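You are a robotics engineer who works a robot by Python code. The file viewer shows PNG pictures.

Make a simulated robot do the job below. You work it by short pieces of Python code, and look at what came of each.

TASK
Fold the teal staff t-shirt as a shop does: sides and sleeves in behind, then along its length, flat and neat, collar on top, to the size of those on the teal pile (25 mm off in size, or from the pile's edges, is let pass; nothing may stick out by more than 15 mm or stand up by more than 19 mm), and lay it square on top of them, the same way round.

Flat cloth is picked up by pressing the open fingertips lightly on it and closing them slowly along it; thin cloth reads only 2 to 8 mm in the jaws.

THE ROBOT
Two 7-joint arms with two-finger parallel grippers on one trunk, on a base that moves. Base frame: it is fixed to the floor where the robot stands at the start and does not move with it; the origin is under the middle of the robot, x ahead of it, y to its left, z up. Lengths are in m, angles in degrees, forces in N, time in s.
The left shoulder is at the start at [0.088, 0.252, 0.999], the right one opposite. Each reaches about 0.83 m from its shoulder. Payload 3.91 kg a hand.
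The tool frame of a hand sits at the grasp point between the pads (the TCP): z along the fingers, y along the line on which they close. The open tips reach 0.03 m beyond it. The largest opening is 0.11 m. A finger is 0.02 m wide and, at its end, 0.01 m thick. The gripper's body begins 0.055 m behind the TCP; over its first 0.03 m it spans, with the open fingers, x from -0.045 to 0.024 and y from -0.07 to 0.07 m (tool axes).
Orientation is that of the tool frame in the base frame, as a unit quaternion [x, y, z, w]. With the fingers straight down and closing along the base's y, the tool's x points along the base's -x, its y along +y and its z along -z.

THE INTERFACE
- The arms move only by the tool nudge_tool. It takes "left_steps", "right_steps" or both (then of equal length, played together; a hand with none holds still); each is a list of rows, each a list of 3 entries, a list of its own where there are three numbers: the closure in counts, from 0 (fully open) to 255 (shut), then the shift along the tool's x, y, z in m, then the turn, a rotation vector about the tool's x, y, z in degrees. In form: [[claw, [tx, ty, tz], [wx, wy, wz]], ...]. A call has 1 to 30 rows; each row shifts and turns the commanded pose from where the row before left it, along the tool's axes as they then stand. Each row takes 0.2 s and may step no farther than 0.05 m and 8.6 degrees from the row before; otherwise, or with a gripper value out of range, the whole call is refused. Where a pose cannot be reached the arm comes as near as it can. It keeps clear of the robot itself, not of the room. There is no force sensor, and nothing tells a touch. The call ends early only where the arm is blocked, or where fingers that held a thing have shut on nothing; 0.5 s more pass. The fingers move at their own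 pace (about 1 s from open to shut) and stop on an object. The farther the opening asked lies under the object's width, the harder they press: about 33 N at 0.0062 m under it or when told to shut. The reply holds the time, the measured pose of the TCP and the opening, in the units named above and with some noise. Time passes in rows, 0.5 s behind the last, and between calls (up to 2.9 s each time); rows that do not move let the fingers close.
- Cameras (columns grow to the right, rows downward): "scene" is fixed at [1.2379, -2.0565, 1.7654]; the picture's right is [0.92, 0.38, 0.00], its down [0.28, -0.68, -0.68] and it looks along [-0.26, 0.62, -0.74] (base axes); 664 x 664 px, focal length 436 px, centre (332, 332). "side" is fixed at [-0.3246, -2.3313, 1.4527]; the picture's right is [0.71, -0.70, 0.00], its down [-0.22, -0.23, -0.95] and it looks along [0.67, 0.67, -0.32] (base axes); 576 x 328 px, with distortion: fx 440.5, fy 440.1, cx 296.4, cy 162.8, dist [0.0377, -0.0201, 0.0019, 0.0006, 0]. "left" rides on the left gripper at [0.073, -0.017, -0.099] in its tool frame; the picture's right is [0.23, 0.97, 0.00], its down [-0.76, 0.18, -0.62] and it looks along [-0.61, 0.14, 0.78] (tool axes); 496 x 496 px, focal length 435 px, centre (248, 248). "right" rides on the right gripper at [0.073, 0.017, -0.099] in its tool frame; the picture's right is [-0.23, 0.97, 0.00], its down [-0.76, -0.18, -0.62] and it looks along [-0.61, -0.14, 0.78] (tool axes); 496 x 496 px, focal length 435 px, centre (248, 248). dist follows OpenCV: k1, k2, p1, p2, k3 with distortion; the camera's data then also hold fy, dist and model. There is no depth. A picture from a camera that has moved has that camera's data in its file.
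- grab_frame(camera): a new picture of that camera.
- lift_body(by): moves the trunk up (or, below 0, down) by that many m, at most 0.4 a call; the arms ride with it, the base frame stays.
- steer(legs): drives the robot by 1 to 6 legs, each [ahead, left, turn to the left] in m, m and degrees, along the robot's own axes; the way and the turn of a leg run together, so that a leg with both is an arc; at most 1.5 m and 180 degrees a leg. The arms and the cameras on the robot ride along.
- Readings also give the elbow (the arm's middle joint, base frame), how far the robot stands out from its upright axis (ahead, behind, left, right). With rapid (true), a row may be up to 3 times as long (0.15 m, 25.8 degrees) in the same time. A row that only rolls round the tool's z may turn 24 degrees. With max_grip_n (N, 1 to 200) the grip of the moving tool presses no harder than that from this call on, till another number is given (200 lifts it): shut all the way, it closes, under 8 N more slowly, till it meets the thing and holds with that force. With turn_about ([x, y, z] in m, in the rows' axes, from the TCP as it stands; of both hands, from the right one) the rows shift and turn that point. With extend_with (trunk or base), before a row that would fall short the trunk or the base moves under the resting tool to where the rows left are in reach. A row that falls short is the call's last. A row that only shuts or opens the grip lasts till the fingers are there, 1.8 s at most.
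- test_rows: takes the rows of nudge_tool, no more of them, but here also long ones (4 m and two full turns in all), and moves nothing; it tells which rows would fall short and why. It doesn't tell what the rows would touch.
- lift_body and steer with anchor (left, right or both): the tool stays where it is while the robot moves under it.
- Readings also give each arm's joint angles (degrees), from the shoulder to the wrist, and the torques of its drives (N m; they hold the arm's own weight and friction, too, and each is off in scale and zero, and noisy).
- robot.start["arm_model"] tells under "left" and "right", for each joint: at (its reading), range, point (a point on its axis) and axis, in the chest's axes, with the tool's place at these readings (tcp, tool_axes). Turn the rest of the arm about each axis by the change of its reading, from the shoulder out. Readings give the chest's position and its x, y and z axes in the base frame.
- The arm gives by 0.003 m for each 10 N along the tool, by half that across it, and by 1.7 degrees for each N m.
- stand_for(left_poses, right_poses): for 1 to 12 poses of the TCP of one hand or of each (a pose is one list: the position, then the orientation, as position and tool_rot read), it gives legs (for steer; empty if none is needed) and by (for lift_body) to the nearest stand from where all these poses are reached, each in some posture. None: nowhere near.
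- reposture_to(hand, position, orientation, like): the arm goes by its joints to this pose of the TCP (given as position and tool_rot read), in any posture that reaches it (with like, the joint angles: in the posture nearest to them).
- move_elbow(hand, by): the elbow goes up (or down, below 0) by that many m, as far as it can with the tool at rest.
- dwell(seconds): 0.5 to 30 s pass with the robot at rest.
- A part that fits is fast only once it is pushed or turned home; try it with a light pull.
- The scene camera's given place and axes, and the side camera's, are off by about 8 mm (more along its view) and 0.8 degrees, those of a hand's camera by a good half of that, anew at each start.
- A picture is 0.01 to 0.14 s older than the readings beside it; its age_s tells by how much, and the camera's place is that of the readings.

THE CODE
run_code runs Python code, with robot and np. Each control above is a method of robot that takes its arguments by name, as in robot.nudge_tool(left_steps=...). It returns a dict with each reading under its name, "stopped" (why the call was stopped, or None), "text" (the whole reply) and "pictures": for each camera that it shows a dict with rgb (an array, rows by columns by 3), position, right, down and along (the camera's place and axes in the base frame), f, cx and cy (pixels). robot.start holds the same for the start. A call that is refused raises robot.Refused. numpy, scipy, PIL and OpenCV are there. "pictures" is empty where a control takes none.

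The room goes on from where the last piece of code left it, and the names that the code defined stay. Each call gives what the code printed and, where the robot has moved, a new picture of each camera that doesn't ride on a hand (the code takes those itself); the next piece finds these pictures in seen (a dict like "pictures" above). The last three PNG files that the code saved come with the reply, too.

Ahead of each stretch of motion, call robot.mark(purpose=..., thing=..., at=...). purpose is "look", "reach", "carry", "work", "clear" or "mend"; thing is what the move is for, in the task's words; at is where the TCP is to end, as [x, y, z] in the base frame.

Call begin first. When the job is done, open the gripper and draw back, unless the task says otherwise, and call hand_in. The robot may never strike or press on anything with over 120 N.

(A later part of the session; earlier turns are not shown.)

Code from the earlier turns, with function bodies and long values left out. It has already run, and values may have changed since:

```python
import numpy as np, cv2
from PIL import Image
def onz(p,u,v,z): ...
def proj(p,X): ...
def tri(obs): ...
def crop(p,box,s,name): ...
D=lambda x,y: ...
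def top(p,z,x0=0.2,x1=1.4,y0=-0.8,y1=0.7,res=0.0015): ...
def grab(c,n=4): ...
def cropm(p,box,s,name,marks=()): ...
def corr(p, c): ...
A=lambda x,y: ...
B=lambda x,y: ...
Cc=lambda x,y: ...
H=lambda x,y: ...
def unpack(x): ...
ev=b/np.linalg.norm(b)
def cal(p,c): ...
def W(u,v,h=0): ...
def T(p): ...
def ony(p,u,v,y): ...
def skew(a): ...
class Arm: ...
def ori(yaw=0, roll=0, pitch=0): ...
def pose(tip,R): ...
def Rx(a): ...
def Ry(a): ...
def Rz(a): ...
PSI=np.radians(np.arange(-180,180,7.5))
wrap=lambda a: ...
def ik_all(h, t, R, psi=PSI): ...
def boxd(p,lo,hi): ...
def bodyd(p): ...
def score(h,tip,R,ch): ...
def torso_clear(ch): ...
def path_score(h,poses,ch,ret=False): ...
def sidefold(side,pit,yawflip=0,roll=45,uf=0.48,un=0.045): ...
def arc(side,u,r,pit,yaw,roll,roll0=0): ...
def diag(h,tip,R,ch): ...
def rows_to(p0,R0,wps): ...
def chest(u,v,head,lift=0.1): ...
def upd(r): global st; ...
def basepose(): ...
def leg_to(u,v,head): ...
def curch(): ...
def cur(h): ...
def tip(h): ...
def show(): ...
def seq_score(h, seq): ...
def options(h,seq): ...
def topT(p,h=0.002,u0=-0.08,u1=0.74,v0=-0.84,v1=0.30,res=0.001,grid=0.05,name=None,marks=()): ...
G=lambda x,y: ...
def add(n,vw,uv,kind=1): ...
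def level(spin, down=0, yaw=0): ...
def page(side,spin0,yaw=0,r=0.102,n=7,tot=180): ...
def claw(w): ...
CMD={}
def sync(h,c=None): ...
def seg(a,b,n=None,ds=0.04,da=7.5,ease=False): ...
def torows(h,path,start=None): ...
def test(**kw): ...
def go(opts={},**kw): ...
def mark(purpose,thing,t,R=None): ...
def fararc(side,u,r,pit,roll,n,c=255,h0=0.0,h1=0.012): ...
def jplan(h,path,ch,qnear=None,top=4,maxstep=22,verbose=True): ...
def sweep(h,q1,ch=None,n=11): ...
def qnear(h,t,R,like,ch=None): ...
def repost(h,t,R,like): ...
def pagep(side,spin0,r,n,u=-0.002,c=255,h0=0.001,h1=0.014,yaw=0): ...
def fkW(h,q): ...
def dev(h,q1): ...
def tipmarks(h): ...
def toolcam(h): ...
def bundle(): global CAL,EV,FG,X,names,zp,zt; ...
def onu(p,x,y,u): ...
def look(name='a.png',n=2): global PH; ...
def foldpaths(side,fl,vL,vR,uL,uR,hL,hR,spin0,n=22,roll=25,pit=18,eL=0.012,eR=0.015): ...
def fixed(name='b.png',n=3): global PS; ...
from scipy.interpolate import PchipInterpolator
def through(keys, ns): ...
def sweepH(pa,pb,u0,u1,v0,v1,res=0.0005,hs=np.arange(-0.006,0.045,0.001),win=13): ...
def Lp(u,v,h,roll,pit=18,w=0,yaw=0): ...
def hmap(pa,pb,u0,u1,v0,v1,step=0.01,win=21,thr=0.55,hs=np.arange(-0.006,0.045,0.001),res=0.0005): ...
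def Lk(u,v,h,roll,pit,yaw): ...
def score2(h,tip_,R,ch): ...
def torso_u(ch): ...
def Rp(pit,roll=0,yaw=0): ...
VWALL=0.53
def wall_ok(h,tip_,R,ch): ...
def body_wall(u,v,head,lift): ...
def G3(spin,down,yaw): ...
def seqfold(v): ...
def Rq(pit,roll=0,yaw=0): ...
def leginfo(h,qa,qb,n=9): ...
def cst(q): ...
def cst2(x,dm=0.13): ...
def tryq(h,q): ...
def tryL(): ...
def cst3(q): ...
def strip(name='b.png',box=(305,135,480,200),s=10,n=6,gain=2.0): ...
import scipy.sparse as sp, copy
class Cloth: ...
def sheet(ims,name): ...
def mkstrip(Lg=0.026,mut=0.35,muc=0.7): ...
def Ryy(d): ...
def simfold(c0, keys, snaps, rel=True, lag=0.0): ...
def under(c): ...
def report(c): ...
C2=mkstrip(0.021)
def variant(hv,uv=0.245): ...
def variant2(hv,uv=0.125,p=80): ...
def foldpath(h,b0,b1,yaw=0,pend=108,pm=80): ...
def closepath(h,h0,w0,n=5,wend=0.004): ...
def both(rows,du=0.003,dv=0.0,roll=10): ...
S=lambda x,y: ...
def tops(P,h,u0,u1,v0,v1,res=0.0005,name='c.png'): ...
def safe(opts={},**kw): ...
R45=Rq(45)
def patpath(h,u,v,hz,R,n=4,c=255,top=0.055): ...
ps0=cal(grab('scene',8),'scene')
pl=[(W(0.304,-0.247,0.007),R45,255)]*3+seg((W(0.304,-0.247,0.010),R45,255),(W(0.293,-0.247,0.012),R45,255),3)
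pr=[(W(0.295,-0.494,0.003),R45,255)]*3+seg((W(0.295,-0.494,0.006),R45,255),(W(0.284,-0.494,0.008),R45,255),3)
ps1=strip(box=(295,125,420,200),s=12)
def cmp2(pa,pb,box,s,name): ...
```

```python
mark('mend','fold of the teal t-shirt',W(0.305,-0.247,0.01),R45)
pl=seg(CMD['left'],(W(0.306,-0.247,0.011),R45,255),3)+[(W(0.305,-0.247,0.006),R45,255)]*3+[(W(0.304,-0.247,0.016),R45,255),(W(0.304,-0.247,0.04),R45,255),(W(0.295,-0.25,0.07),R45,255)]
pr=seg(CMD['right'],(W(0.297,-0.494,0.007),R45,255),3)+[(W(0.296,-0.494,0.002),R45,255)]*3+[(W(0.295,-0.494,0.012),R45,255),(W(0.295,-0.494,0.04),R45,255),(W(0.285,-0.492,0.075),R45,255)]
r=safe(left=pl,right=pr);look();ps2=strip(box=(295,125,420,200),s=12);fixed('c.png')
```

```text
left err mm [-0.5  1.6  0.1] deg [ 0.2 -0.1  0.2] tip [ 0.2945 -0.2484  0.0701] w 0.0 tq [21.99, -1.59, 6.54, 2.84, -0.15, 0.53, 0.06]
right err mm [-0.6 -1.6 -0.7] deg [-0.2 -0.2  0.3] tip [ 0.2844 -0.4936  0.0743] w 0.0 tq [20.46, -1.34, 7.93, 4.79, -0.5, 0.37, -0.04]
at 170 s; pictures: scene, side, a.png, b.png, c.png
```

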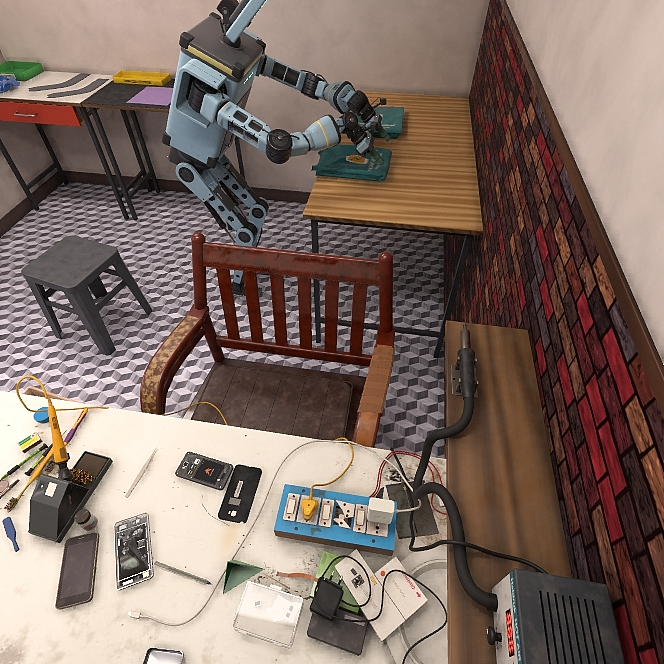

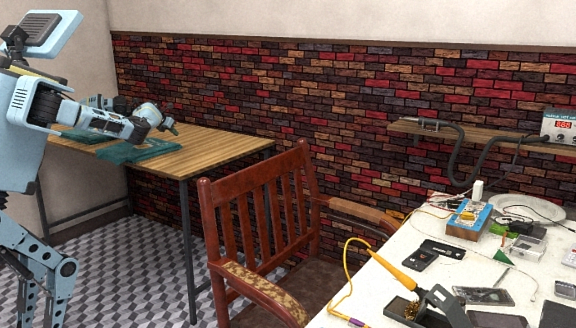

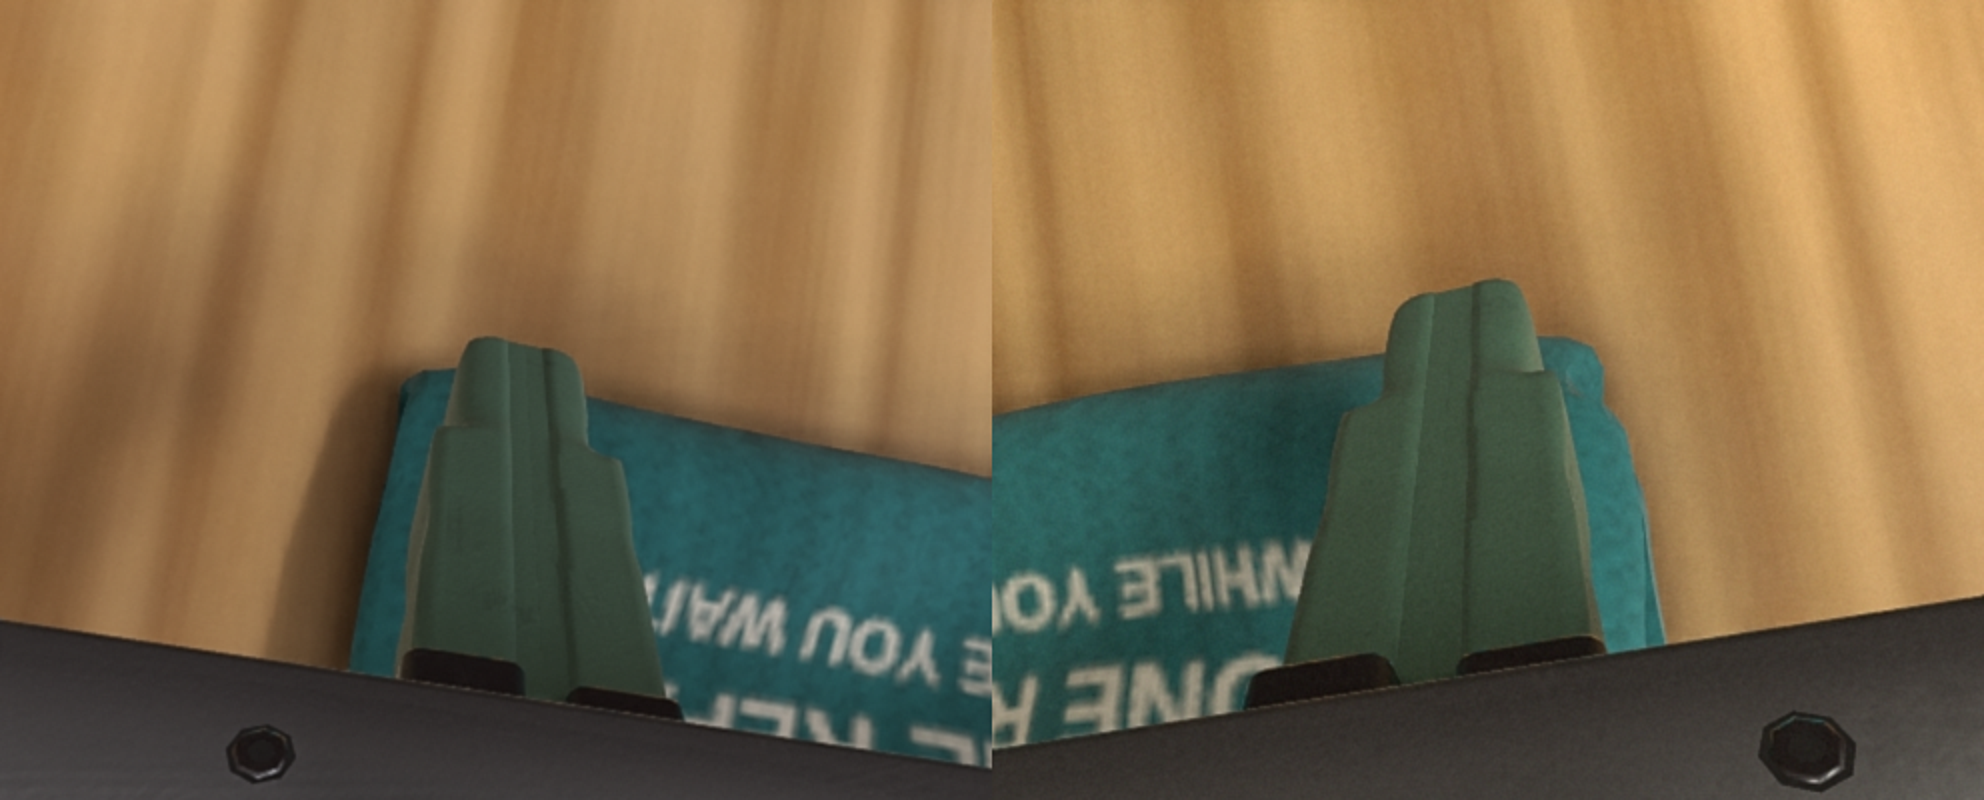

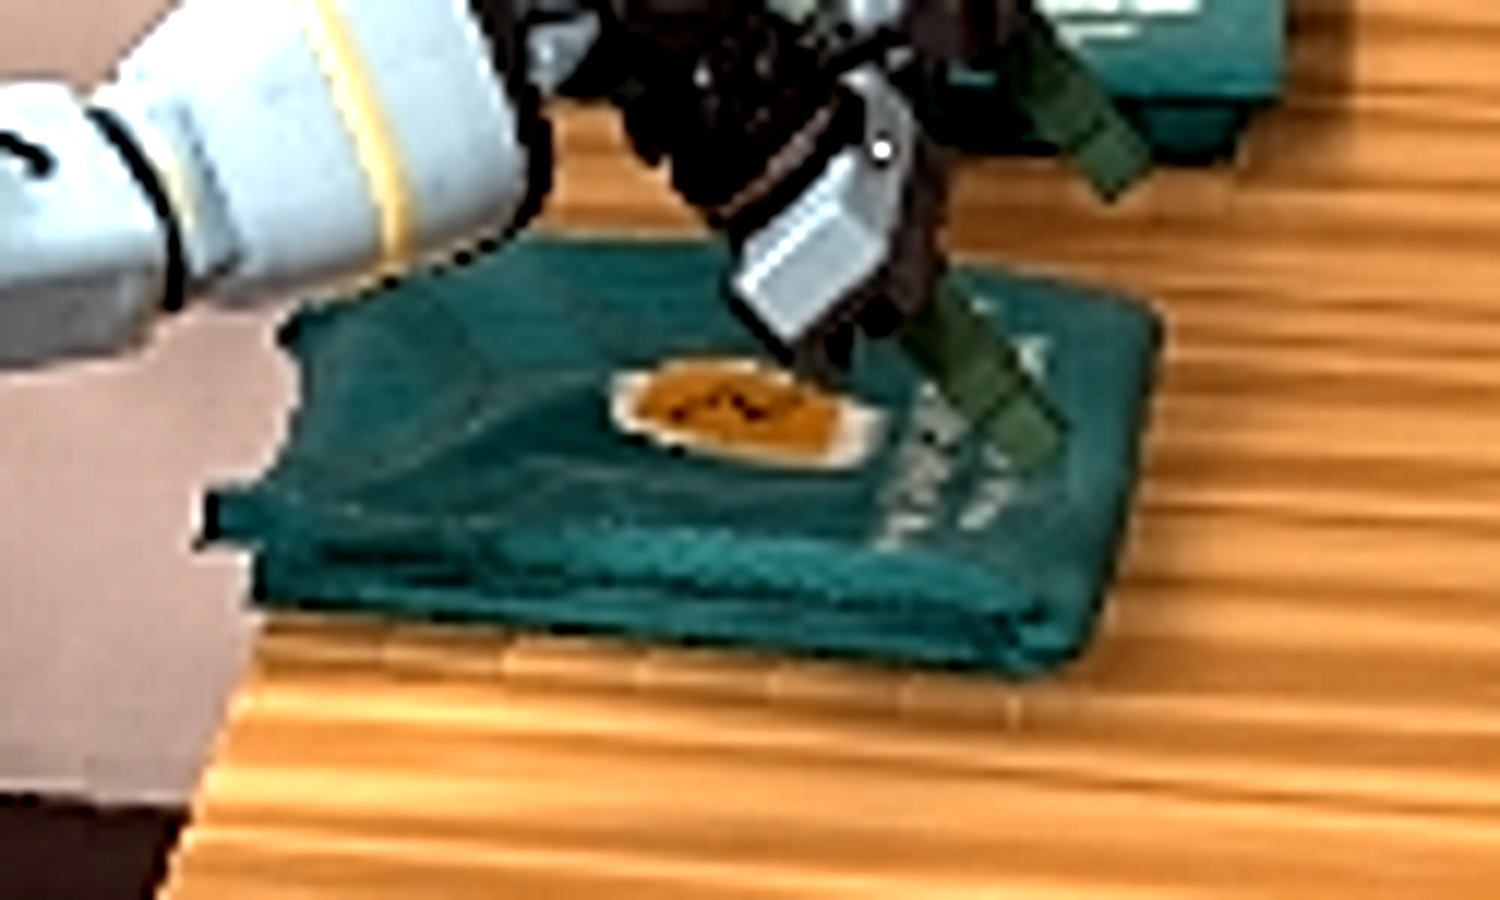

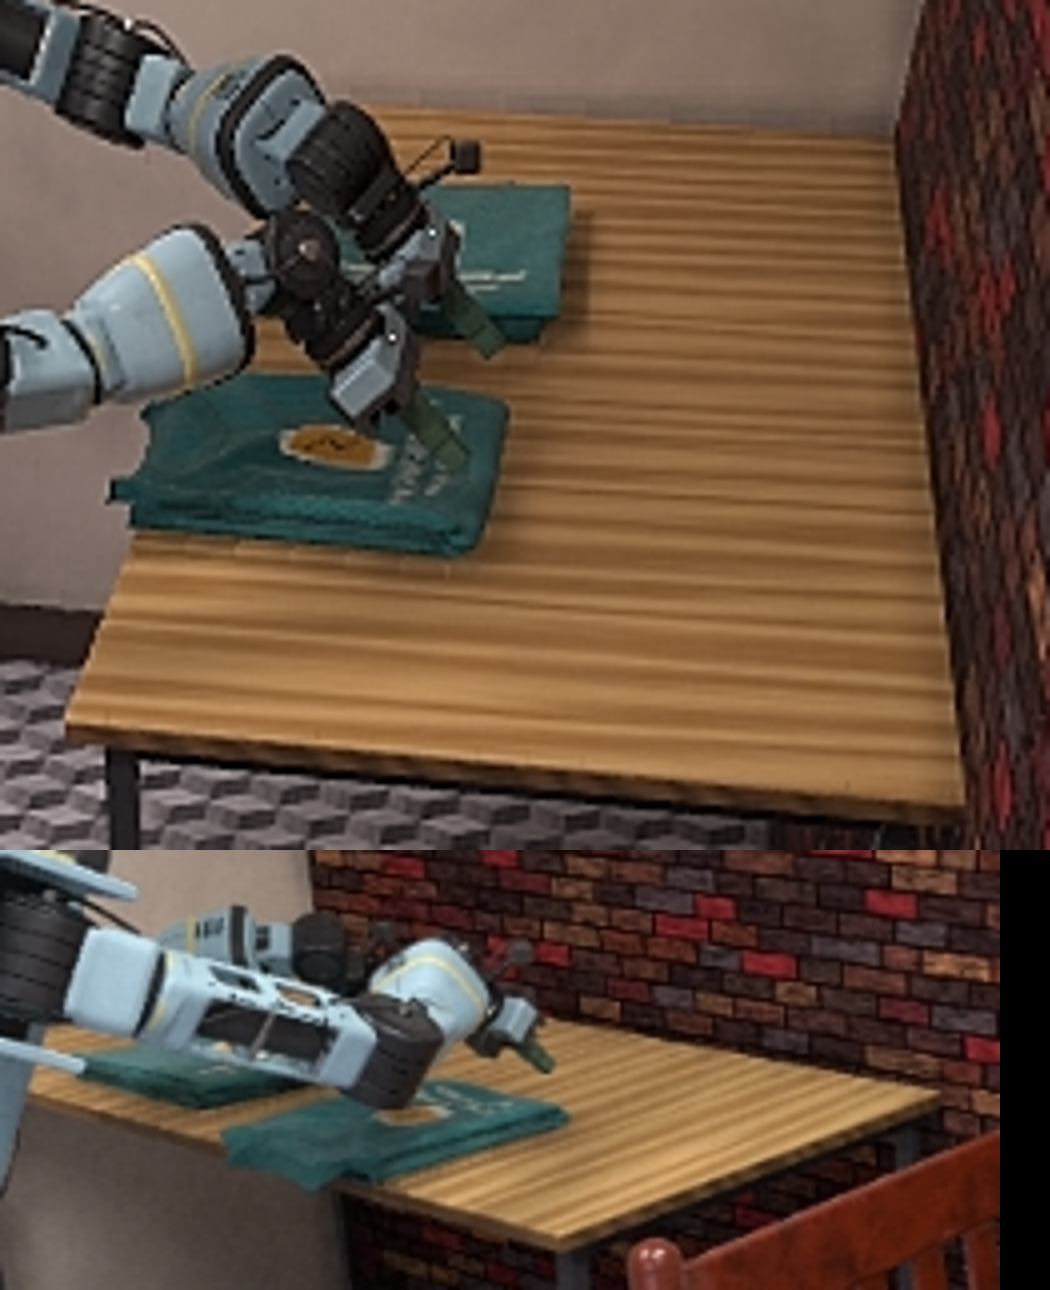

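```python
CF,_=simfold(C2,variant2(0.15),());report(CF)
def simcarry(c0,keys,snaps,relt=0.6,box=(-0.08,0.5,-0.42,0.02)):
    # keys: t,u,h,down ; fingers along +u at down=0
    c=copy.deepcopy(c0);M=c.M;keys=np.array(keys,float);f=PchipInterpolator(keys[:,0],keys[:,1:]);c.grips=[]
    for s in (1,-1):
        p=np.array([keys[0,1],s*0.125,keys[0,2]])
        idx=np.where((np.abs(c.x[:,1]-s*0.128)<0.016)&(c.x[:,0]<keys[0,1]+0.003))[0];loc=c.x[idx]-p;loc[:,2]*=0.8;c.grips.append((idx,loc))
    ims=[];t0=0
    for t1 in list(snaps)+[keys[-1,0]]:
        def pose(t):
            u,h,d=f(min(t0+t,keys[-1,0]));R=Ryy(d);return [(np.array([u,s*0.125,h]),R) for s in(1,-1)]
        c.run(t1-t0,pose);t0=t1;ims.append(c.draw('side',box,0.002))
    c.run(relt);return c,ims
keys=[(0,0.02,0.01,0),(0.7,0.06,0.10,40),(1.5,0.17,0.24,65),(2.3,0.29,0.37,75),(4.0,0.29,0.37,75),(4.6,0.29,0.30,75),(5.4,0.19,0.21,72),(6.2,0.08,0.11,68),(7.0,0.022,0.03,65),(7.1,0.022,0.03,65)]
cc,ims=simcarry(CF,keys,(1.5,4.0,4.6,5.4,6.2));report(cc)
sheet([ims,[under(cc),cc.draw('side',(-0.08,0.4,-0.1,0.02),0.0005),cc.draw('top',(-0.19,0.19,-0.42,0.06),0.00127)]],'a.png')
```

```text
hem -0.000 shoulder -0.005 fold 0.327 v -0.142 0.142 top med 0.014 max 0.034
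hem -0.034 shoulder 0.010 fold 0.321 v -0.170 0.167 top med 0.015 max 0.039
at 170 s; pictures: a.png
```

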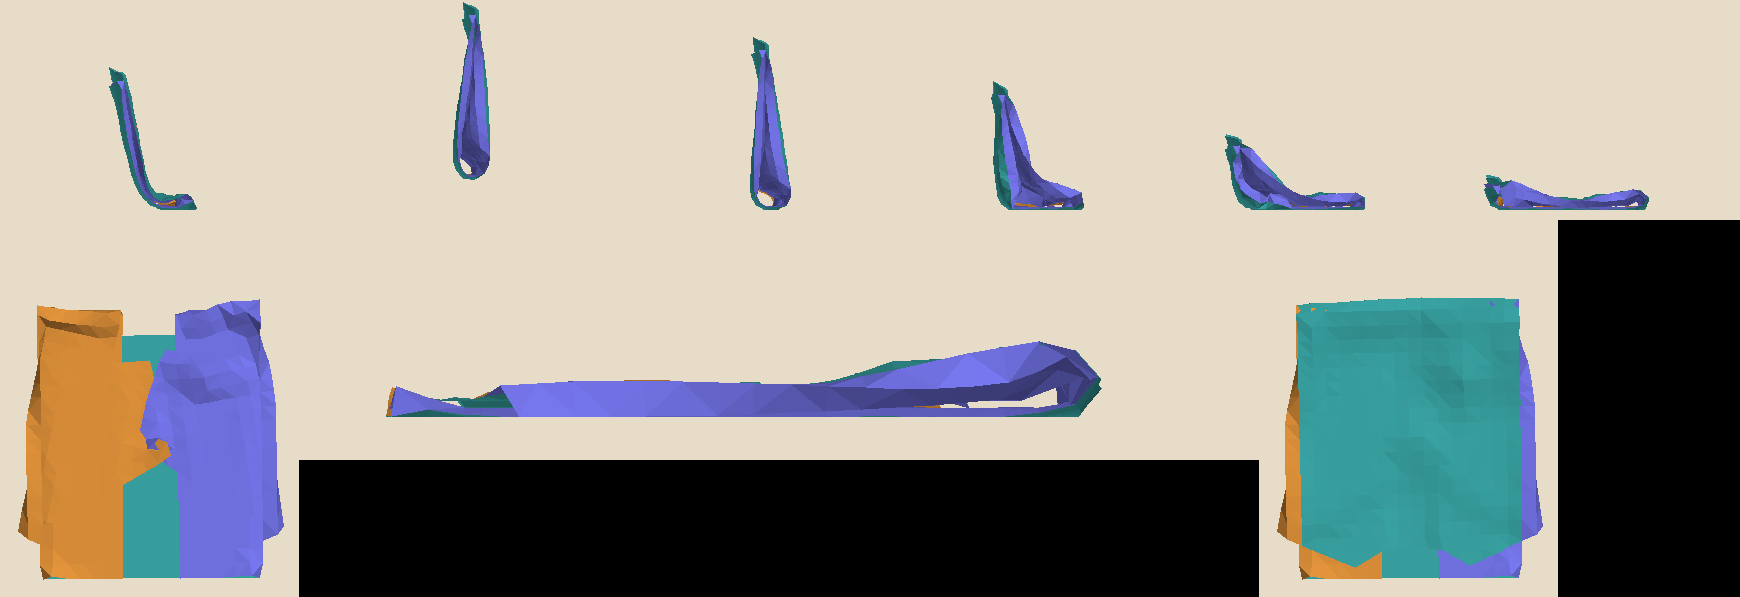

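```python
print(VWALL)
uN,uF,vT=0.082,0.326,0.217
res=[]
for bu in (-0.42,-0.36,-0.30,-0.24,-0.18):
  for head in (-30,-15,0,15,30):
    for lift in (0.0,0.15,0.3):
      bv=0.20
      while body_wall(bu,bv,head,lift)<0.04: bv-=0.01
      ch=chest(bu,bv,head,lift)
      if torso_u(ch)>-0.04: continue
      row=[]
      for h,u,psi in (('right',uN,0),('right',uN,20),('right',uN,40),('left',uF,0)):
        best=99
        for dn in range(30,95,5):
            m=max(wall_ok(h,W(u,vT,0.06),level(s,dn,-90+psi),ch)[0].max() for s in (90,-90))
            if m>10: best=dn;break
        row.append(best)
      res.append((bu,round(bv,2),head,lift,*row))
for r_ in sorted(res,key=lambda r:max(r[4],r[7])+0.1*r[5])[:30]: print(r_)
```

```text
0.53
(-0.18, 0.11, 30, 0.15, 40, 50, 50, 30)
(-0.24, 0.1, 30, 0.0, 45, 55, 99, 30)
(-0.3, 0.11, 15, 0.0, 55, 60, 80, 45)
(-0.24, 0.11, 15, 0.15, 55, 60, 60, 30)
(-0.18, 0.11, 15, 0.15, 60, 65, 70, 55)
(-0.18, 0.12, 15, 0.3, 60, 65, 65, 30)
(-0.24, 0.11, 15, 0.0, 55, 99, 99, 65)
(-0.36, 0.14, 0, 0.0, 70, 70, 65, 50)
(-0.36, 0.14, 0, 0.15, 70, 70, 65, 50)
(-0.3, 0.14, 0, 0.15, 70, 70, 70, 30)
(-0.24, 0.14, 0, 0.3, 70, 70, 65, 30)
(-0.3, 0.14, 0, 0.0, 70, 90, 90, 70)
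(-0.3, 0.14, 0, 0.3, 75, 70, 65, 60)
(-0.24, 0.14, 0, 0.15, 75, 75, 70, 60)
(-0.18, 0.14, 0, 0.3, 75, 75, 70, 30)
(-0.18, 0.14, 0, 0.15, 75, 85, 90, 85)
(-0.24, 0.15, -15, 0.15, 90, 90, 90, 90)
(-0.24, 0.14, -15, 0.3, 90, 90, 90, 30)
(-0.18, 0.14, -15, 0.3, 90, 90, 85, 30)
(-0.42, 0.12, 30, 0.3, 45, 35, 30, 99)
(-0.36, 0.11, 30, 0.15, 40, 35, 35, 99)
(-0.36, 0.12, 30, 0.3, 40, 35, 35, 99)
(-0.3, 0.12, 30, 0.3, 40, 35, 40, 99)
(-0.42, 0.1, 30, 0.0, 50, 40, 35, 99)
(-0.42, 0.11, 30, 0.15, 40, 40, 30, 99)
(-0.3, 0.11, 30, 0.15, 35, 40, 40, 99)
(-0.24, 0.11, 30, 0.15, 35, 40, 45, 99)
(-0.36, 0.1, 30, 0.0, 45, 45, 45, 99)
(-0.24, 0.12, 30, 0.3, 40, 45, 45, 99)
(-0.18, 0.12, 30, 0.3, 40, 45, 50, 99)
at 170 s; pictures: none, as the robot has not moved
```

```python
HW=0.121
def pkg(cu,cv,hh,yaw,dl,dr,sl,sr,c=255,hw=HW):
    n=np.array([-np.sin(np.radians(yaw)),np.cos(np.radians(yaw))])
    return ((W(cu+hw*n[0],cv+hw*n[1],hh),level(sl,dl,yaw),c),(W(cu-hw*n[0],cv-hw*n[1],hh),level(sr,dr,yaw),c))
def allstates(h,t,R,ch):
    s,q=wall_ok(h,t,R,ch)
    if q is None: return None
    c,A_=ch;r=ik_all(h,A_.T@(t-0.03*R[:,2]-c),A_.T@R);return s,q,r[1]@A_.T+c,A_@r[2]+c
def spheres(h,t,R,ch,el,w):
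    c,A_=ch;sh=c+A_@np.array([.02,.252*(1 if h=='left' else -1),0]);k=np.linspace(0,1,7)[:,None]
    P=np.vstack([sh+(el-sh)*k,el+(w-el)*k,[w+0.06*R[:,2]],[t-0.1*R[:,2]+a*R[:,1] for a in(-.04,0,.04)],[t-0.129*R[:,2]+0.073*R[:,0]]])
    return P,np.r_[[.06]*7,[.052]*7,.05,.04,.04,.04,.022]
def armgap(L,Rr_,ch,ql,qr):
    S_=[]
    for h,(t,R,_),q in (('left',L,ql),('right',Rr_,qr)):
        s,qq,el,w=allstates(h,t,R,ch);i=np.abs(qq.reshape(-1,7)-q).sum(1).argmin()%len(PSI);S_.append(spheres(h,t,R,ch,el[i],w))
    (a,ra),(b,rb)=S_;return (np.linalg.norm(a[:,None]-b[None],axis=2)-ra[:,None]-rb[None]).min()
def towplan(B1,dl,dr,sl,sr,lift=0.15,B0=(-0.464,-0.368,0),ride=0.27,verbose=False):
    P=[];c0_=chest(*B0,lift)
    for u,v,hh,y,d in through([(-0.005,-0.367,0.01,0,0.1),(0.045,-0.367,0.11,0,0.9),(0.075,-0.28,0.12,-22,1),(0.125,-0.20,0.125,-45,1)],[6,3,3]): P.append((*pkg(u,v,hh,y,d*dl,d*dr,sl,sr),c0_))
    Bm=np.array([B1[0],B1[1]-ride,B1[2]])
    for k in np.linspace(0,1,7)[1:]: P.append((*P[-1][:2],chest(*(np.array(B0)*(1-k)+Bm*k),lift)))
    cm=chest(*Bm,lift)
    for u,v,hh,y in through([(0.125,-0.20,0.125,-45),(0.18,-0.13,0.13,-70),(0.204,0.17-ride,0.135,-90)],[4,4]): P.append((*pkg(u,v,hh,y,dl,dr,sl,sr),cm))
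    c1=chest(*B1,lift)
    for u,v,hh in through([(0.204,0.17,0.135),(0.204,0.217,0.06)],[3]): P.append((*pkg(u,v,hh,-90,dl,dr,sl,sr),c1))
    return P
def jp(h,P):
    i=0 if h=='left' else 1;Ss=[];Qs=[]
    for x in P:
        s,q=wall_ok(h,x[i][0],x[i][1],x[2])
        if q is None: return None
        Ss.append(s.ravel());Qs.append(q.reshape(-1,7))
    cost=lambda s:np.exp(-np.minimum(s,40)/7)*20+np.where(s<0,1e4,0)
    V=cost(Ss[-1]);nx=[]
    for k in range(len(P)-2,-1,-1):
        d=np.abs(Qs[k][:,None]-Qs[k+1][None]);C=(d**2).sum(2)/150+np.where(d.max(2)>25,1e3,0)+V[None]
        nx.append(C.argmin(1));V=C.min(1)+cost(Ss[k])
    V=V+np.where((Qs[0][:,5]<0)&(Qs[0][:,2]<0),0,500)
    idx=[V.argmin()]
    for n_ in nx[::-1]: idx.append(n_[idx[-1]])
    return V.min(),np.array([Ss[k][j] for k,j in enumerate(idx)]),np.array([Qs[k][j] for k,j in enumerate(idx)])
for B1 in ((-0.24,0.11,15),(-0.20,0.11,25),(-0.32,0.14,0)):
  for d in (55,65,75):
    for s in (90,-90):
        P=towplan(B1,d,d,s,s);o=[jp(h,P) for h in('left','right')]
        print(B1,d,s,[None if x is None else (round(x[0]),round(x[1].min()),int(x[1].argmin()),x[2][0].round().astype(int).tolist(),x[2][-1].round().astype(int).tolist()) for x in o])
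```

```text
(-0.24, 0.11, 15) 55 90 [(82, 10, 2, [35, 30, -58, 128, -44, -72, 158], [84, 2, -41, 63, 68, -92, 27]), (42786, -33, 17, [89, 33, -115, 128, -25, -101, 17], [119, -13, -109, 86, 107, -103, 112])]
(-0.24, 0.11, 15) 55 -90 [(76, 10, 2, [81, 35, -107, 128, -29, -98, 11], [84, 2, -41, 63, 68, -92, -153]), (42789, -33, 17, [95, 29, -122, 128, -21, -104, -156], [119, -13, -109, 86, 107, -103, -68])]
(-0.24, 0.11, 15) 65 90 [(86, 8, 4, [37, 30, -58, 129, -40, -75, 156], [88, 1, -49, 63, 66, -94, 32]), (41818, -29, 17, [97, 30, -122, 129, -17, -103, 25], [124, -8, -109, 95, 105, -92, 114])]
(-0.24, 0.11, 15) 65 -90 [(71, 10, 2, [83, 35, -107, 129, -25, -98, 11], [88, 1, -49, 63, 66, -94, -148]), (41833, -29, 17, [109, 22, -134, 129, -8, -106, -141], [124, -8, -109, 95, 105, -92, -66])]
(-0.24, 0.11, 15) 75 90 [(90, 8, 3, [46, 33, -65, 130, -34, -82, 161], [96, 2, -63, 62, 70, -92, 38]), (40903, -24, 17, [99, 30, -122, 130, -12, -102, 25], [121, -1, -105, 104, 97, -88, 118])]
(-0.24, 0.11, 15) 75 -90 [(67, 10, 1, [85, 35, -107, 130, -20, -98, 12], [96, 2, -63, 62, 70, -92, -142]), (42342, -24, 17, [111, 22, -134, 130, -4, -104, -140], [121, -1, -105, 104, -83, 88, 118])]
(-0.2, 0.11, 25) 55 90 [(88, 10, 2, [35, 30, -58, 128, -44, -72, 158], [86, -5, -51, 61, 73, -90, 27]), (122496, -55, 17, [89, 33, -115, 128, -25, -101, 17], [125, -7, -114, 99, 115, -93, 124])]
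(-0.2, 0.11, 25) 55 -90 [(82, 10, 2, [81, 35, -107, 128, -29, -98, 11], [86, -5, -51, 61, 73, -90, -153]), (122499, -55, 17, [95, 29, -122, 128, -21, -104, -156], [125, -7, -114, 99, 115, -93, -56])]
(-0.2, 0.11, 25) 65 90 [(94, 8, 4, [37, 30, -58, 129, -40, -75, 156], [91, -6, -58, 61, 71, -91, 32]), (113278, -52, 17, [97, 30, -122, 129, -17, -103, 25], [124, 0, -110, 108, 107, -88, 129])]
(-0.2, 0.11, 25) 65 -90 [(79, 10, 2, [83, 35, -107, 129, -25, -98, 11], [91, -6, -58, 61, 71, -91, -148]), (113293, -52, 17, [109, 22, -134, 129, -8, -106, -141], [124, 0, -110, 108, 107, -88, -51])]
(-0.2, 0.11, 25) 75 90 [(103, 8, 3, [46, 33, -65, 130, -34, -82, 161], [106, -5, -84, 60, 88, -81, 39]), (70300, -40, 18, [99, 30, -122, 130, -12, -102, 25], [127, 4, -110, 116, 101, -79, 132])]
(-0.2, 0.11, 25) 75 -90 [(80, 10, 1, [85, 35, -107, 130, -20, -98, 12], [106, -5, -84, 60, 88, -81, -141]), (71738, -40, 18, [111, 22, -134, 130, -4, -104, -140], [127, 4, -110, 116, -79, 79, 132])]
(-0.32, 0.14, 0) 55 90 [(81, 10, 2, [35, 30, -58, 128, -44, -72, 158], [84, 9, -29, 57, 63, -93, 25]), (10164, 0, 28, [89, 33, -115, 128, -25, -101, 17], [113, -23, -105, 64, 91, -111, 87])]
(-0.32, 0.14, 0) 55 -90 [(76, 10, 2, [81, 35, -107, 128, -29, -98, 11], [86, 12, -36, 57, 69, -89, -153]), (10167, 0, 28, [95, 29, -122, 128, -21, -104, -156], [113, -23, -105, 64, 91, -111, -93])]
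(-0.32, 0.14, 0) 65 90 [(85, 8, 4, [37, 30, -58, 129, -40, -75, 156], [90, 11, -44, 57, 67, -91, 31]), (108, 5, 17, [97, 30, -122, 129, -17, -103, 25], [113, -16, -100, 74, 89, -106, 90])]
(-0.32, 0.14, 0) 65 -90 [(70, 10, 2, [83, 35, -107, 129, -25, -98, 11], [90, 11, -44, 57, 67, -91, -149]), (123, 5, 17, [109, 22, -134, 129, -8, -106, -141], [113, -16, -100, 74, 89, -106, -90])]
(-0.32, 0.14, 0) 75 90 [(87, 8, 3, [46, 33, -65, 130, -34, -82, 161], [107, 15, -82, 55, 91, -79, 38]), (82, 7, 17, [99, 30, -122, 130, -12, -102, 25], [116, -9, -100, 83, 90, -95, 93])]
(-0.32, 0.14, 0) 75 -90 [(64, 10, 1, [93, 33, -115, 130, -16, -100, 18], [111, 15, -90, 55, 98, -75, -142]), (1520, 3, 3, [111, 22, -134, 130, -4, -104, -140], [116, -9, -100, 83, -90, 95, 93])]
at 170 s; pictures: none, as the robot has not moved
```

```python
out=[]
for bu in (-0.38,-0.35,-0.32,-0.29,-0.26):
  for head in (0,8,16,24):
    for lift in (0.05,0.15,0.25):
      bv=0.20
      while body_wall(bu,bv,head,lift)<0.04: bv-=0.005
      ch=chest(bu,bv,head,lift)
      ml={};mr={}
      for d in (45,55,65,75):
        Ps=[pkg(0.204,v,hh,-90,d,d,-90,90) for v,hh in ((0.17,0.125),(0.228,0.06))]
        ml[d]=min(wall_ok('left',p[0][0],p[0][1],ch)[0].max() for p in Ps);mr[d]=min(wall_ok('right',p[1][0],p[1][1],ch)[0].max() for p in Ps)
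      out.append((bu,round(bv,3),head,lift,[int(ml[d]) for d in ml],[int(mr[d]) for d in mr]))
for o in sorted(out,key=lambda o:-min(max(o[4][:3]),max(o[5][:3])))[:14]: print(o)
```

```text
(-0.26, 0.115, 16, 0.15, [20, 21, 20, 15], [4, 11, 17, 23])
(-0.29, 0.11, 16, 0.05, [19, 18, 15, 7], [3, 11, 16, 18])
(-0.26, 0.11, 16, 0.05, [6, 12, 15, 17], [2, 10, 16, 10])
(-0.26, 0.105, 24, 0.05, [15, 11, 5, -2], [10, 13, 17, 11])
(-0.32, 0.125, 8, 0.05, [15, 18, 18, 15], [-3, 3, 12, 19])
(-0.29, 0.115, 16, 0.15, [8, 12, 10, 1], [4, 11, 17, 25])
(-0.32, 0.125, 8, 0.15, [14, 17, 15, 7], [-2, 4, 11, 19])
(-0.29, 0.125, 8, 0.05, [0, 8, 11, 17], [-2, 3, 11, 18])
(-0.29, 0.125, 8, 0.15, [21, 21, 20, 21], [-2, 4, 11, 18])
(-0.29, 0.125, 8, 0.25, [0, 10, 13, 12], [-4, 3, 11, 17])
(-0.26, 0.125, 8, 0.15, [19, 17, 17, 15], [-2, 4, 10, 17])
(-0.26, 0.125, 8, 0.25, [24, 25, 25, 25], [-3, 3, 10, 17])
(-0.26, 0.115, 16, 0.25, [-99, 4, 9, 8], [2, 9, 17, 23])
(-0.35, 0.125, 8, 0.05, [8, 1, -99, -99], [-4, 2, 12, 19])
at 170 s; pictures: none, as the robot has not moved
```

```python
for B1 in ((-0.27,0.115,16),(-0.29,0.125,8),(-0.28,0.12,12)):
  for dl,dr in ((60,68),(68,68),(68,75)):
    for sl,sr in ((-90,90),(90,-90)):
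        P=towplan(B1,dl,dr,sl,sr);o=[jp(h,P) for h in('left','right')]
        if None in o: print(B1,dl,dr,sl,'none');continue
        g=[armgap(p[0],p[1],p[2],a,b) for p,a,b in zip(P,o[0][2],o[1][2])]
        print(B1,dl,dr,sl,sr,[(round(x[0]),round(x[1].min()),int(x[1].argmin())) for x in o],'gap %.3f at %d end %.3f'%(min(g),np.argmin(g),g[-1]))
print(level(90,0,0)[:,0]@ev)
```

```text
(-0.27, 0.115, 16) 60 68 -90 90 [(73, 10, 2), (30377, -17, 17)] gap 0.012 at 28 end 0.012
(-0.27, 0.115, 16) 60 68 90 -90 [(83, 9, 5), (30402, -17, 17)] gap 0.008 at 28 end 0.008
(-0.27, 0.115, 16) 68 68 -90 90 [(70, 10, 1), (30377, -17, 17)] gap 0.001 at 28 end 0.001
(-0.27, 0.115, 16) 68 68 90 -90 [(89, 8, 4), (30402, -17, 17)] gap -0.002 at 28 end -0.002
(-0.27, 0.115, 16) 68 75 -90 90 [(70, 10, 1), (30285, -13, 17)] gap 0.023 at 28 end 0.023
(-0.27, 0.115, 16) 68 75 90 -90 [(89, 8, 4), (31724, -13, 17)] gap 0.021 at 28 end 0.021
(-0.29, 0.125, 8) 60 68 -90 90 [(72, 10, 2), (10138, -4, 17)] gap 0.018 at 28 end 0.018
(-0.29, 0.125, 8) 60 68 90 -90 [(81, 9, 5), (10163, -4, 17)] gap 0.018 at 28 end 0.018
(-0.29, 0.125, 8) 68 68 -90 90 [(67, 10, 1), (10138, -4, 17)] gap 0.005 at 28 end 0.005
(-0.29, 0.125, 8) 68 68 90 -90 [(85, 8, 4), (10163, -4, 17)] gap 0.005 at 28 end 0.005
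(-0.29, 0.125, 8) 68 75 -90 90 [(67, 10, 1), (10129, -4, 17)] gap 0.028 at 28 end 0.028
(-0.29, 0.125, 8) 68 75 90 -90 [(85, 8, 4), (11568, -4, 17)] gap 0.028 at 28 end 0.028
(-0.28, 0.12, 12) 60 68 -90 90 [(72, 10, 2), (20194, -9, 17)] gap 0.014 at 28 end 0.014
(-0.28, 0.12, 12) 60 68 90 -90 [(82, 9, 5), (20219, -9, 17)] gap 0.014 at 28 end 0.014
(-0.28, 0.12, 12) 68 68 -90 90 [(67, 10, 1), (20194, -9, 17)] gap 0.008 at 28 end 0.008
(-0.28, 0.12, 12) 68 68 90 -90 [(86, 8, 4), (20219, -9, 17)] gap 0.004 at 28 end 0.004
(-0.28, 0.12, 12) 68 75 -90 90 [(67, 10, 1), (20184, -8, 17)] gap 0.030 at 28 end 0.030
(-0.28, 0.12, 12) 68 75 90 -90 [(86, 8, 4), (21622, -8, 17)] gap 0.027 at 28 end 0.027
-0.9999999999999999
at 170 s; pictures: none, as the robot has not moved
```

```python
mark('work','side folds of the teal t-shirt',W(0.12,-0.244,0.01),R45)
def pats(h,pts,hz,R,top=0.045,c=255):
    P=[];last=CMD[h]
    for u,v in pts:
        a=(W(u,v,top),R,c);P+=seg(last,a,3,ease=True)+[(W(u,v,hz+0.02),R,c),(W(u,v,hz+0.007),R,c)]+[(W(u,v,hz),R,c)]*3+[(W(u,v,hz+0.018),R,c),a];last=a
    return P
pl=pats('left',[(0.21,-0.243),(0.12,-0.243)],0.008,R45);pr=pats('right',[(0.21,-0.498),(0.12,-0.496)],0.004,R45)
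r=safe(left=pl,right=pr);look();ps3=strip(box=(295,125,420,200),s=12);fixed('c.png')
```

```text
left err mm [-1.   0.3  0.8] deg [ 0.1 -0.   0.2] tip [ 0.119  -0.2427  0.0458] w 0.0 tq [15.93, -0.17, 7.22, 2.84, -0.27, 0.19, 0.09]
right err mm [-1.4 -0.3  0.1] deg [-0.5 -0.1  0.1] tip [ 0.1186 -0.4963  0.0451] w 0.0 tq [15.25, 0.02, 8.24, 4.7, -0.65, 0.24, -0.04]
at 174 s; pictures: scene, side, a.png, b.png, c.png
```

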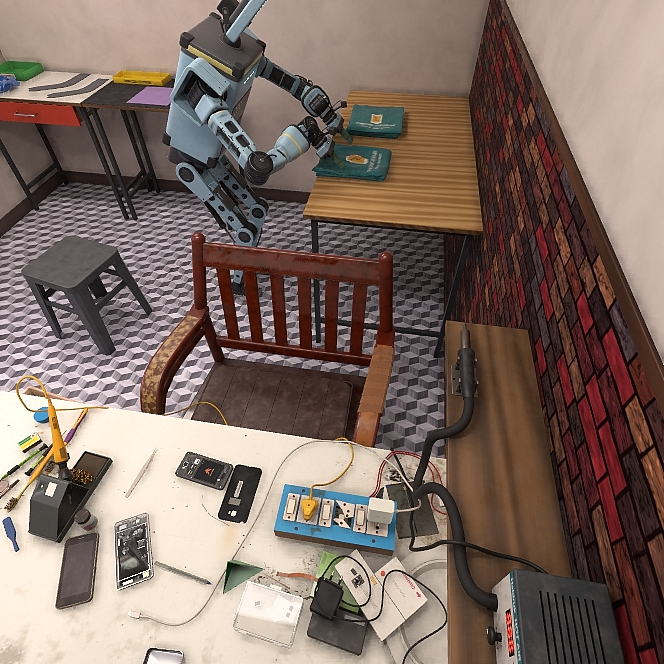

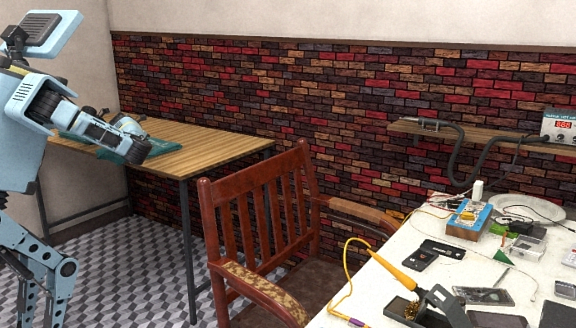

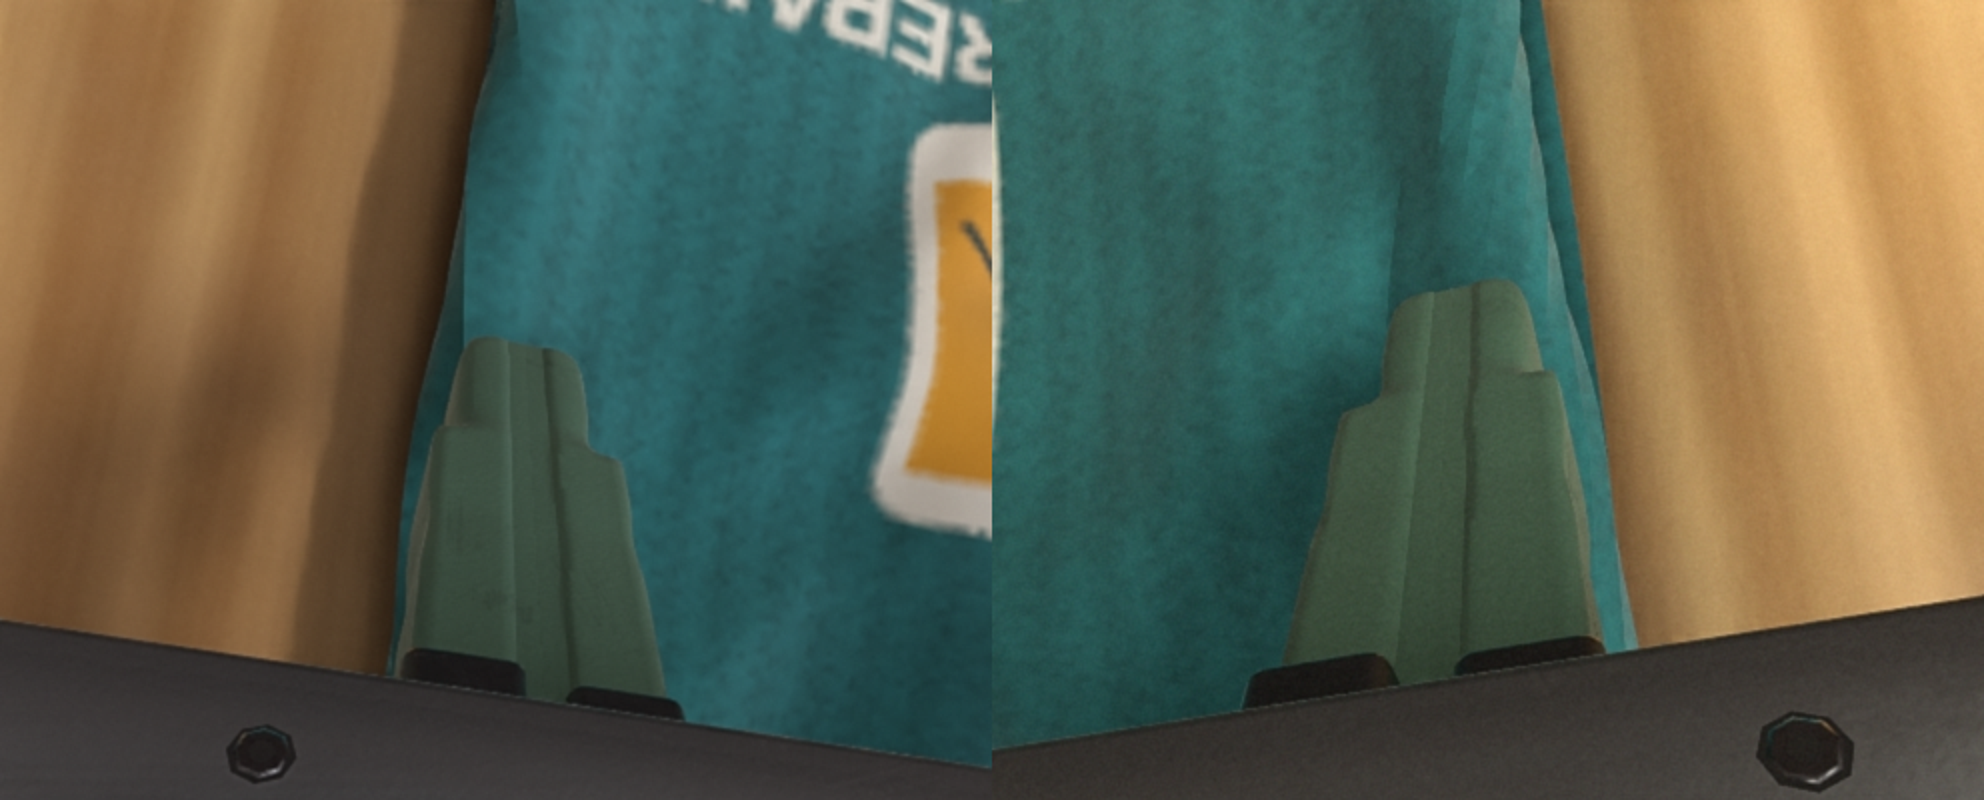

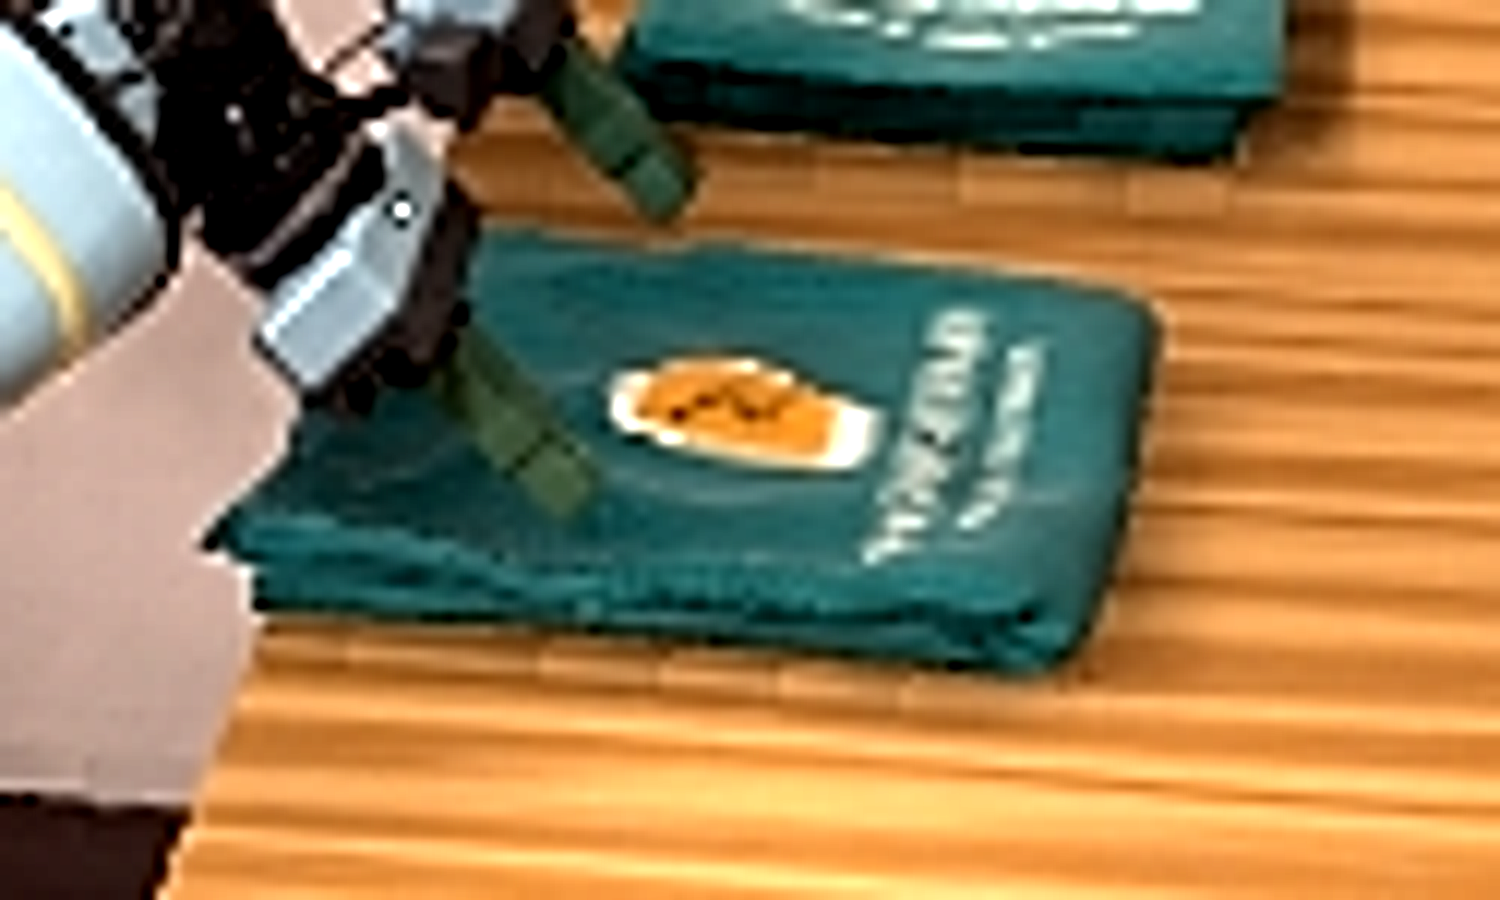

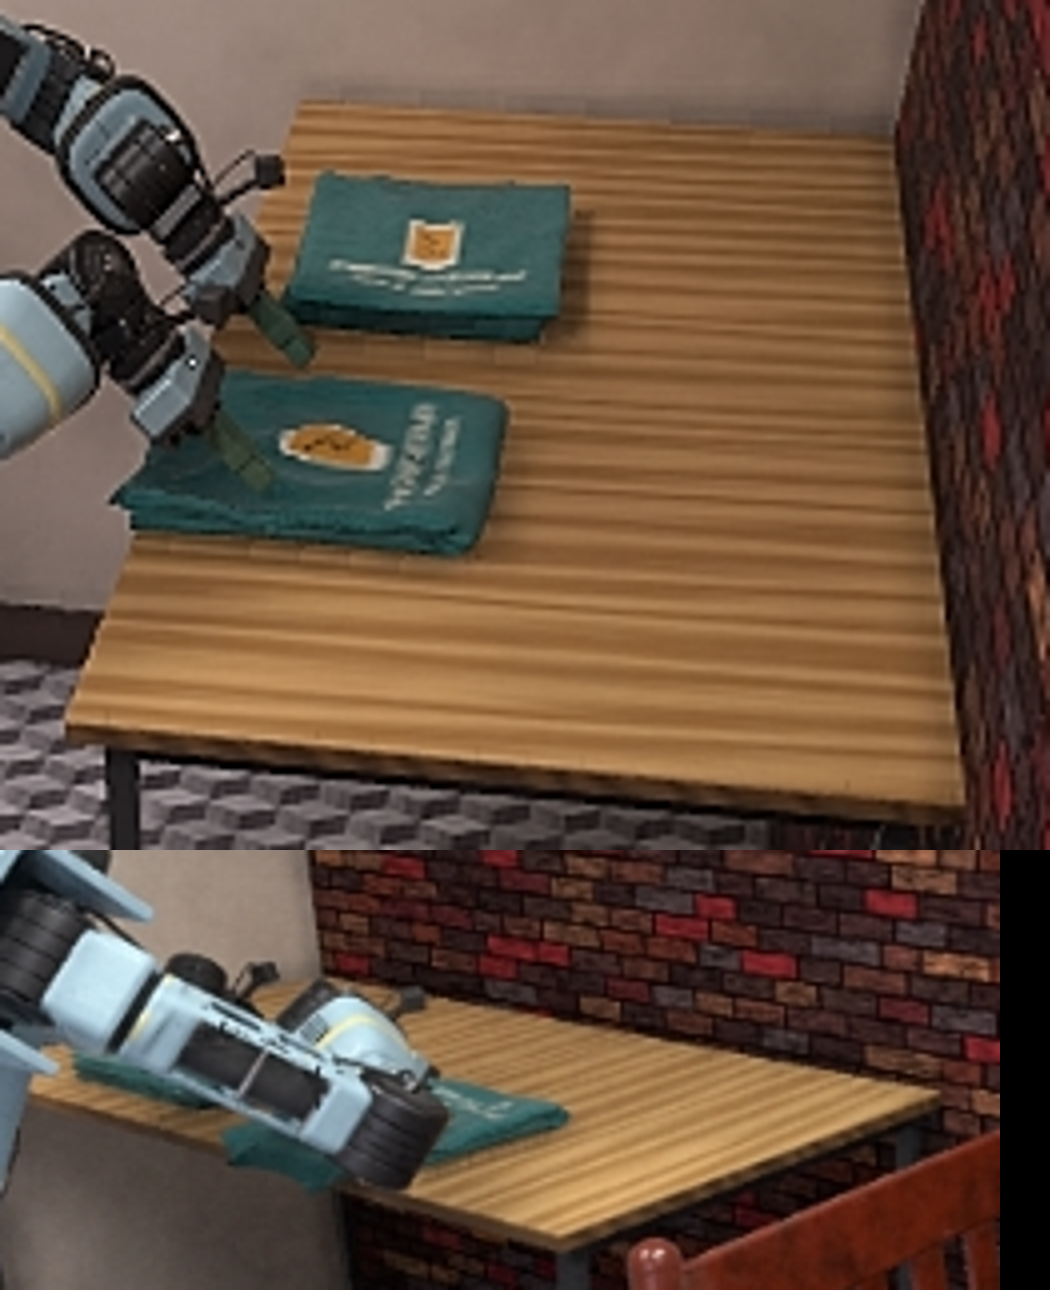

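```python
vL,vR=-0.246,-0.490
def G(h,u,hh,d,w,v=None,spin=1.0):
    # u,hh: middle between the tips
    return (W(u,(vL if h=='left' else vR) if v is None else v,hh),level((-90 if h=='left' else 90)*spin,d,0),claw(w))
print(np.abs(level(0,45,0)-Rq(45)).max())
k=through([(0.119,0.045,45,0.0,0.0),(0.04,0.07,32,0.015,0.42),(-0.045,0.055,18,0.05,0.8),(-0.06,0.002,10,0.075,1.0)],[6,5,3])
pl=[G('left',u,hh,d,w,spin=s) for u,hh,d,w,s in k];pr=[G('right',u,hh,d,w,spin=s) for u,hh,d,w,s in k]
print(max(np.linalg.norm(r_[2]) for r_ in torows('left',pl)))
mark('reach','collar end of the teal t-shirt',W(0.01,vL,0.0),pl[-1][1])
r=safe(left=pl,right=pr)
if r: look(n=3);strip(box=(285,125,410,200),s=12);show()
```

```text
1.1102230246251565e-16
7.596281782679803
left err mm [-0.9 -0.1  0.1] deg [-0.1  0.3  0.2] tip [-0.0609 -0.2461  0.0021] w 0.0747 tq [4.45, 0.46, 2.25, 6.43, -0.5, 0.07, 0.08]
right err mm [-1.  -0.4 -0.1] deg [ 0.  -0.1 -0. ] tip [-0.061  -0.4904  0.0019] w 0.075 tq [4.29, 1.38, 3.38, 8.29, -0.92, 0.16, -0.06]
t 177.6 base [-0.465 -0.368  0.048] chest z 1.1525
left tip [-0.0609 -0.2461  0.0021] w 0.0747 q [26.8, 32.5, -65.6, 124.2, -64.6, -71.3, -8.1] tq [4.45, 0.46, 2.25, 6.43, -0.5, 0.07, 0.08]
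right tip [-0.061  -0.4904  0.0019] w 0.075 q [25.4, 32.5, -64.0, 124.5, -64.8, -70.1, -8.3] tq [4.29, 1.38, 3.38, 8.29, -0.92, 0.16, -0.06]
at 178 s; pictures: scene, side, a.png, b.png
```

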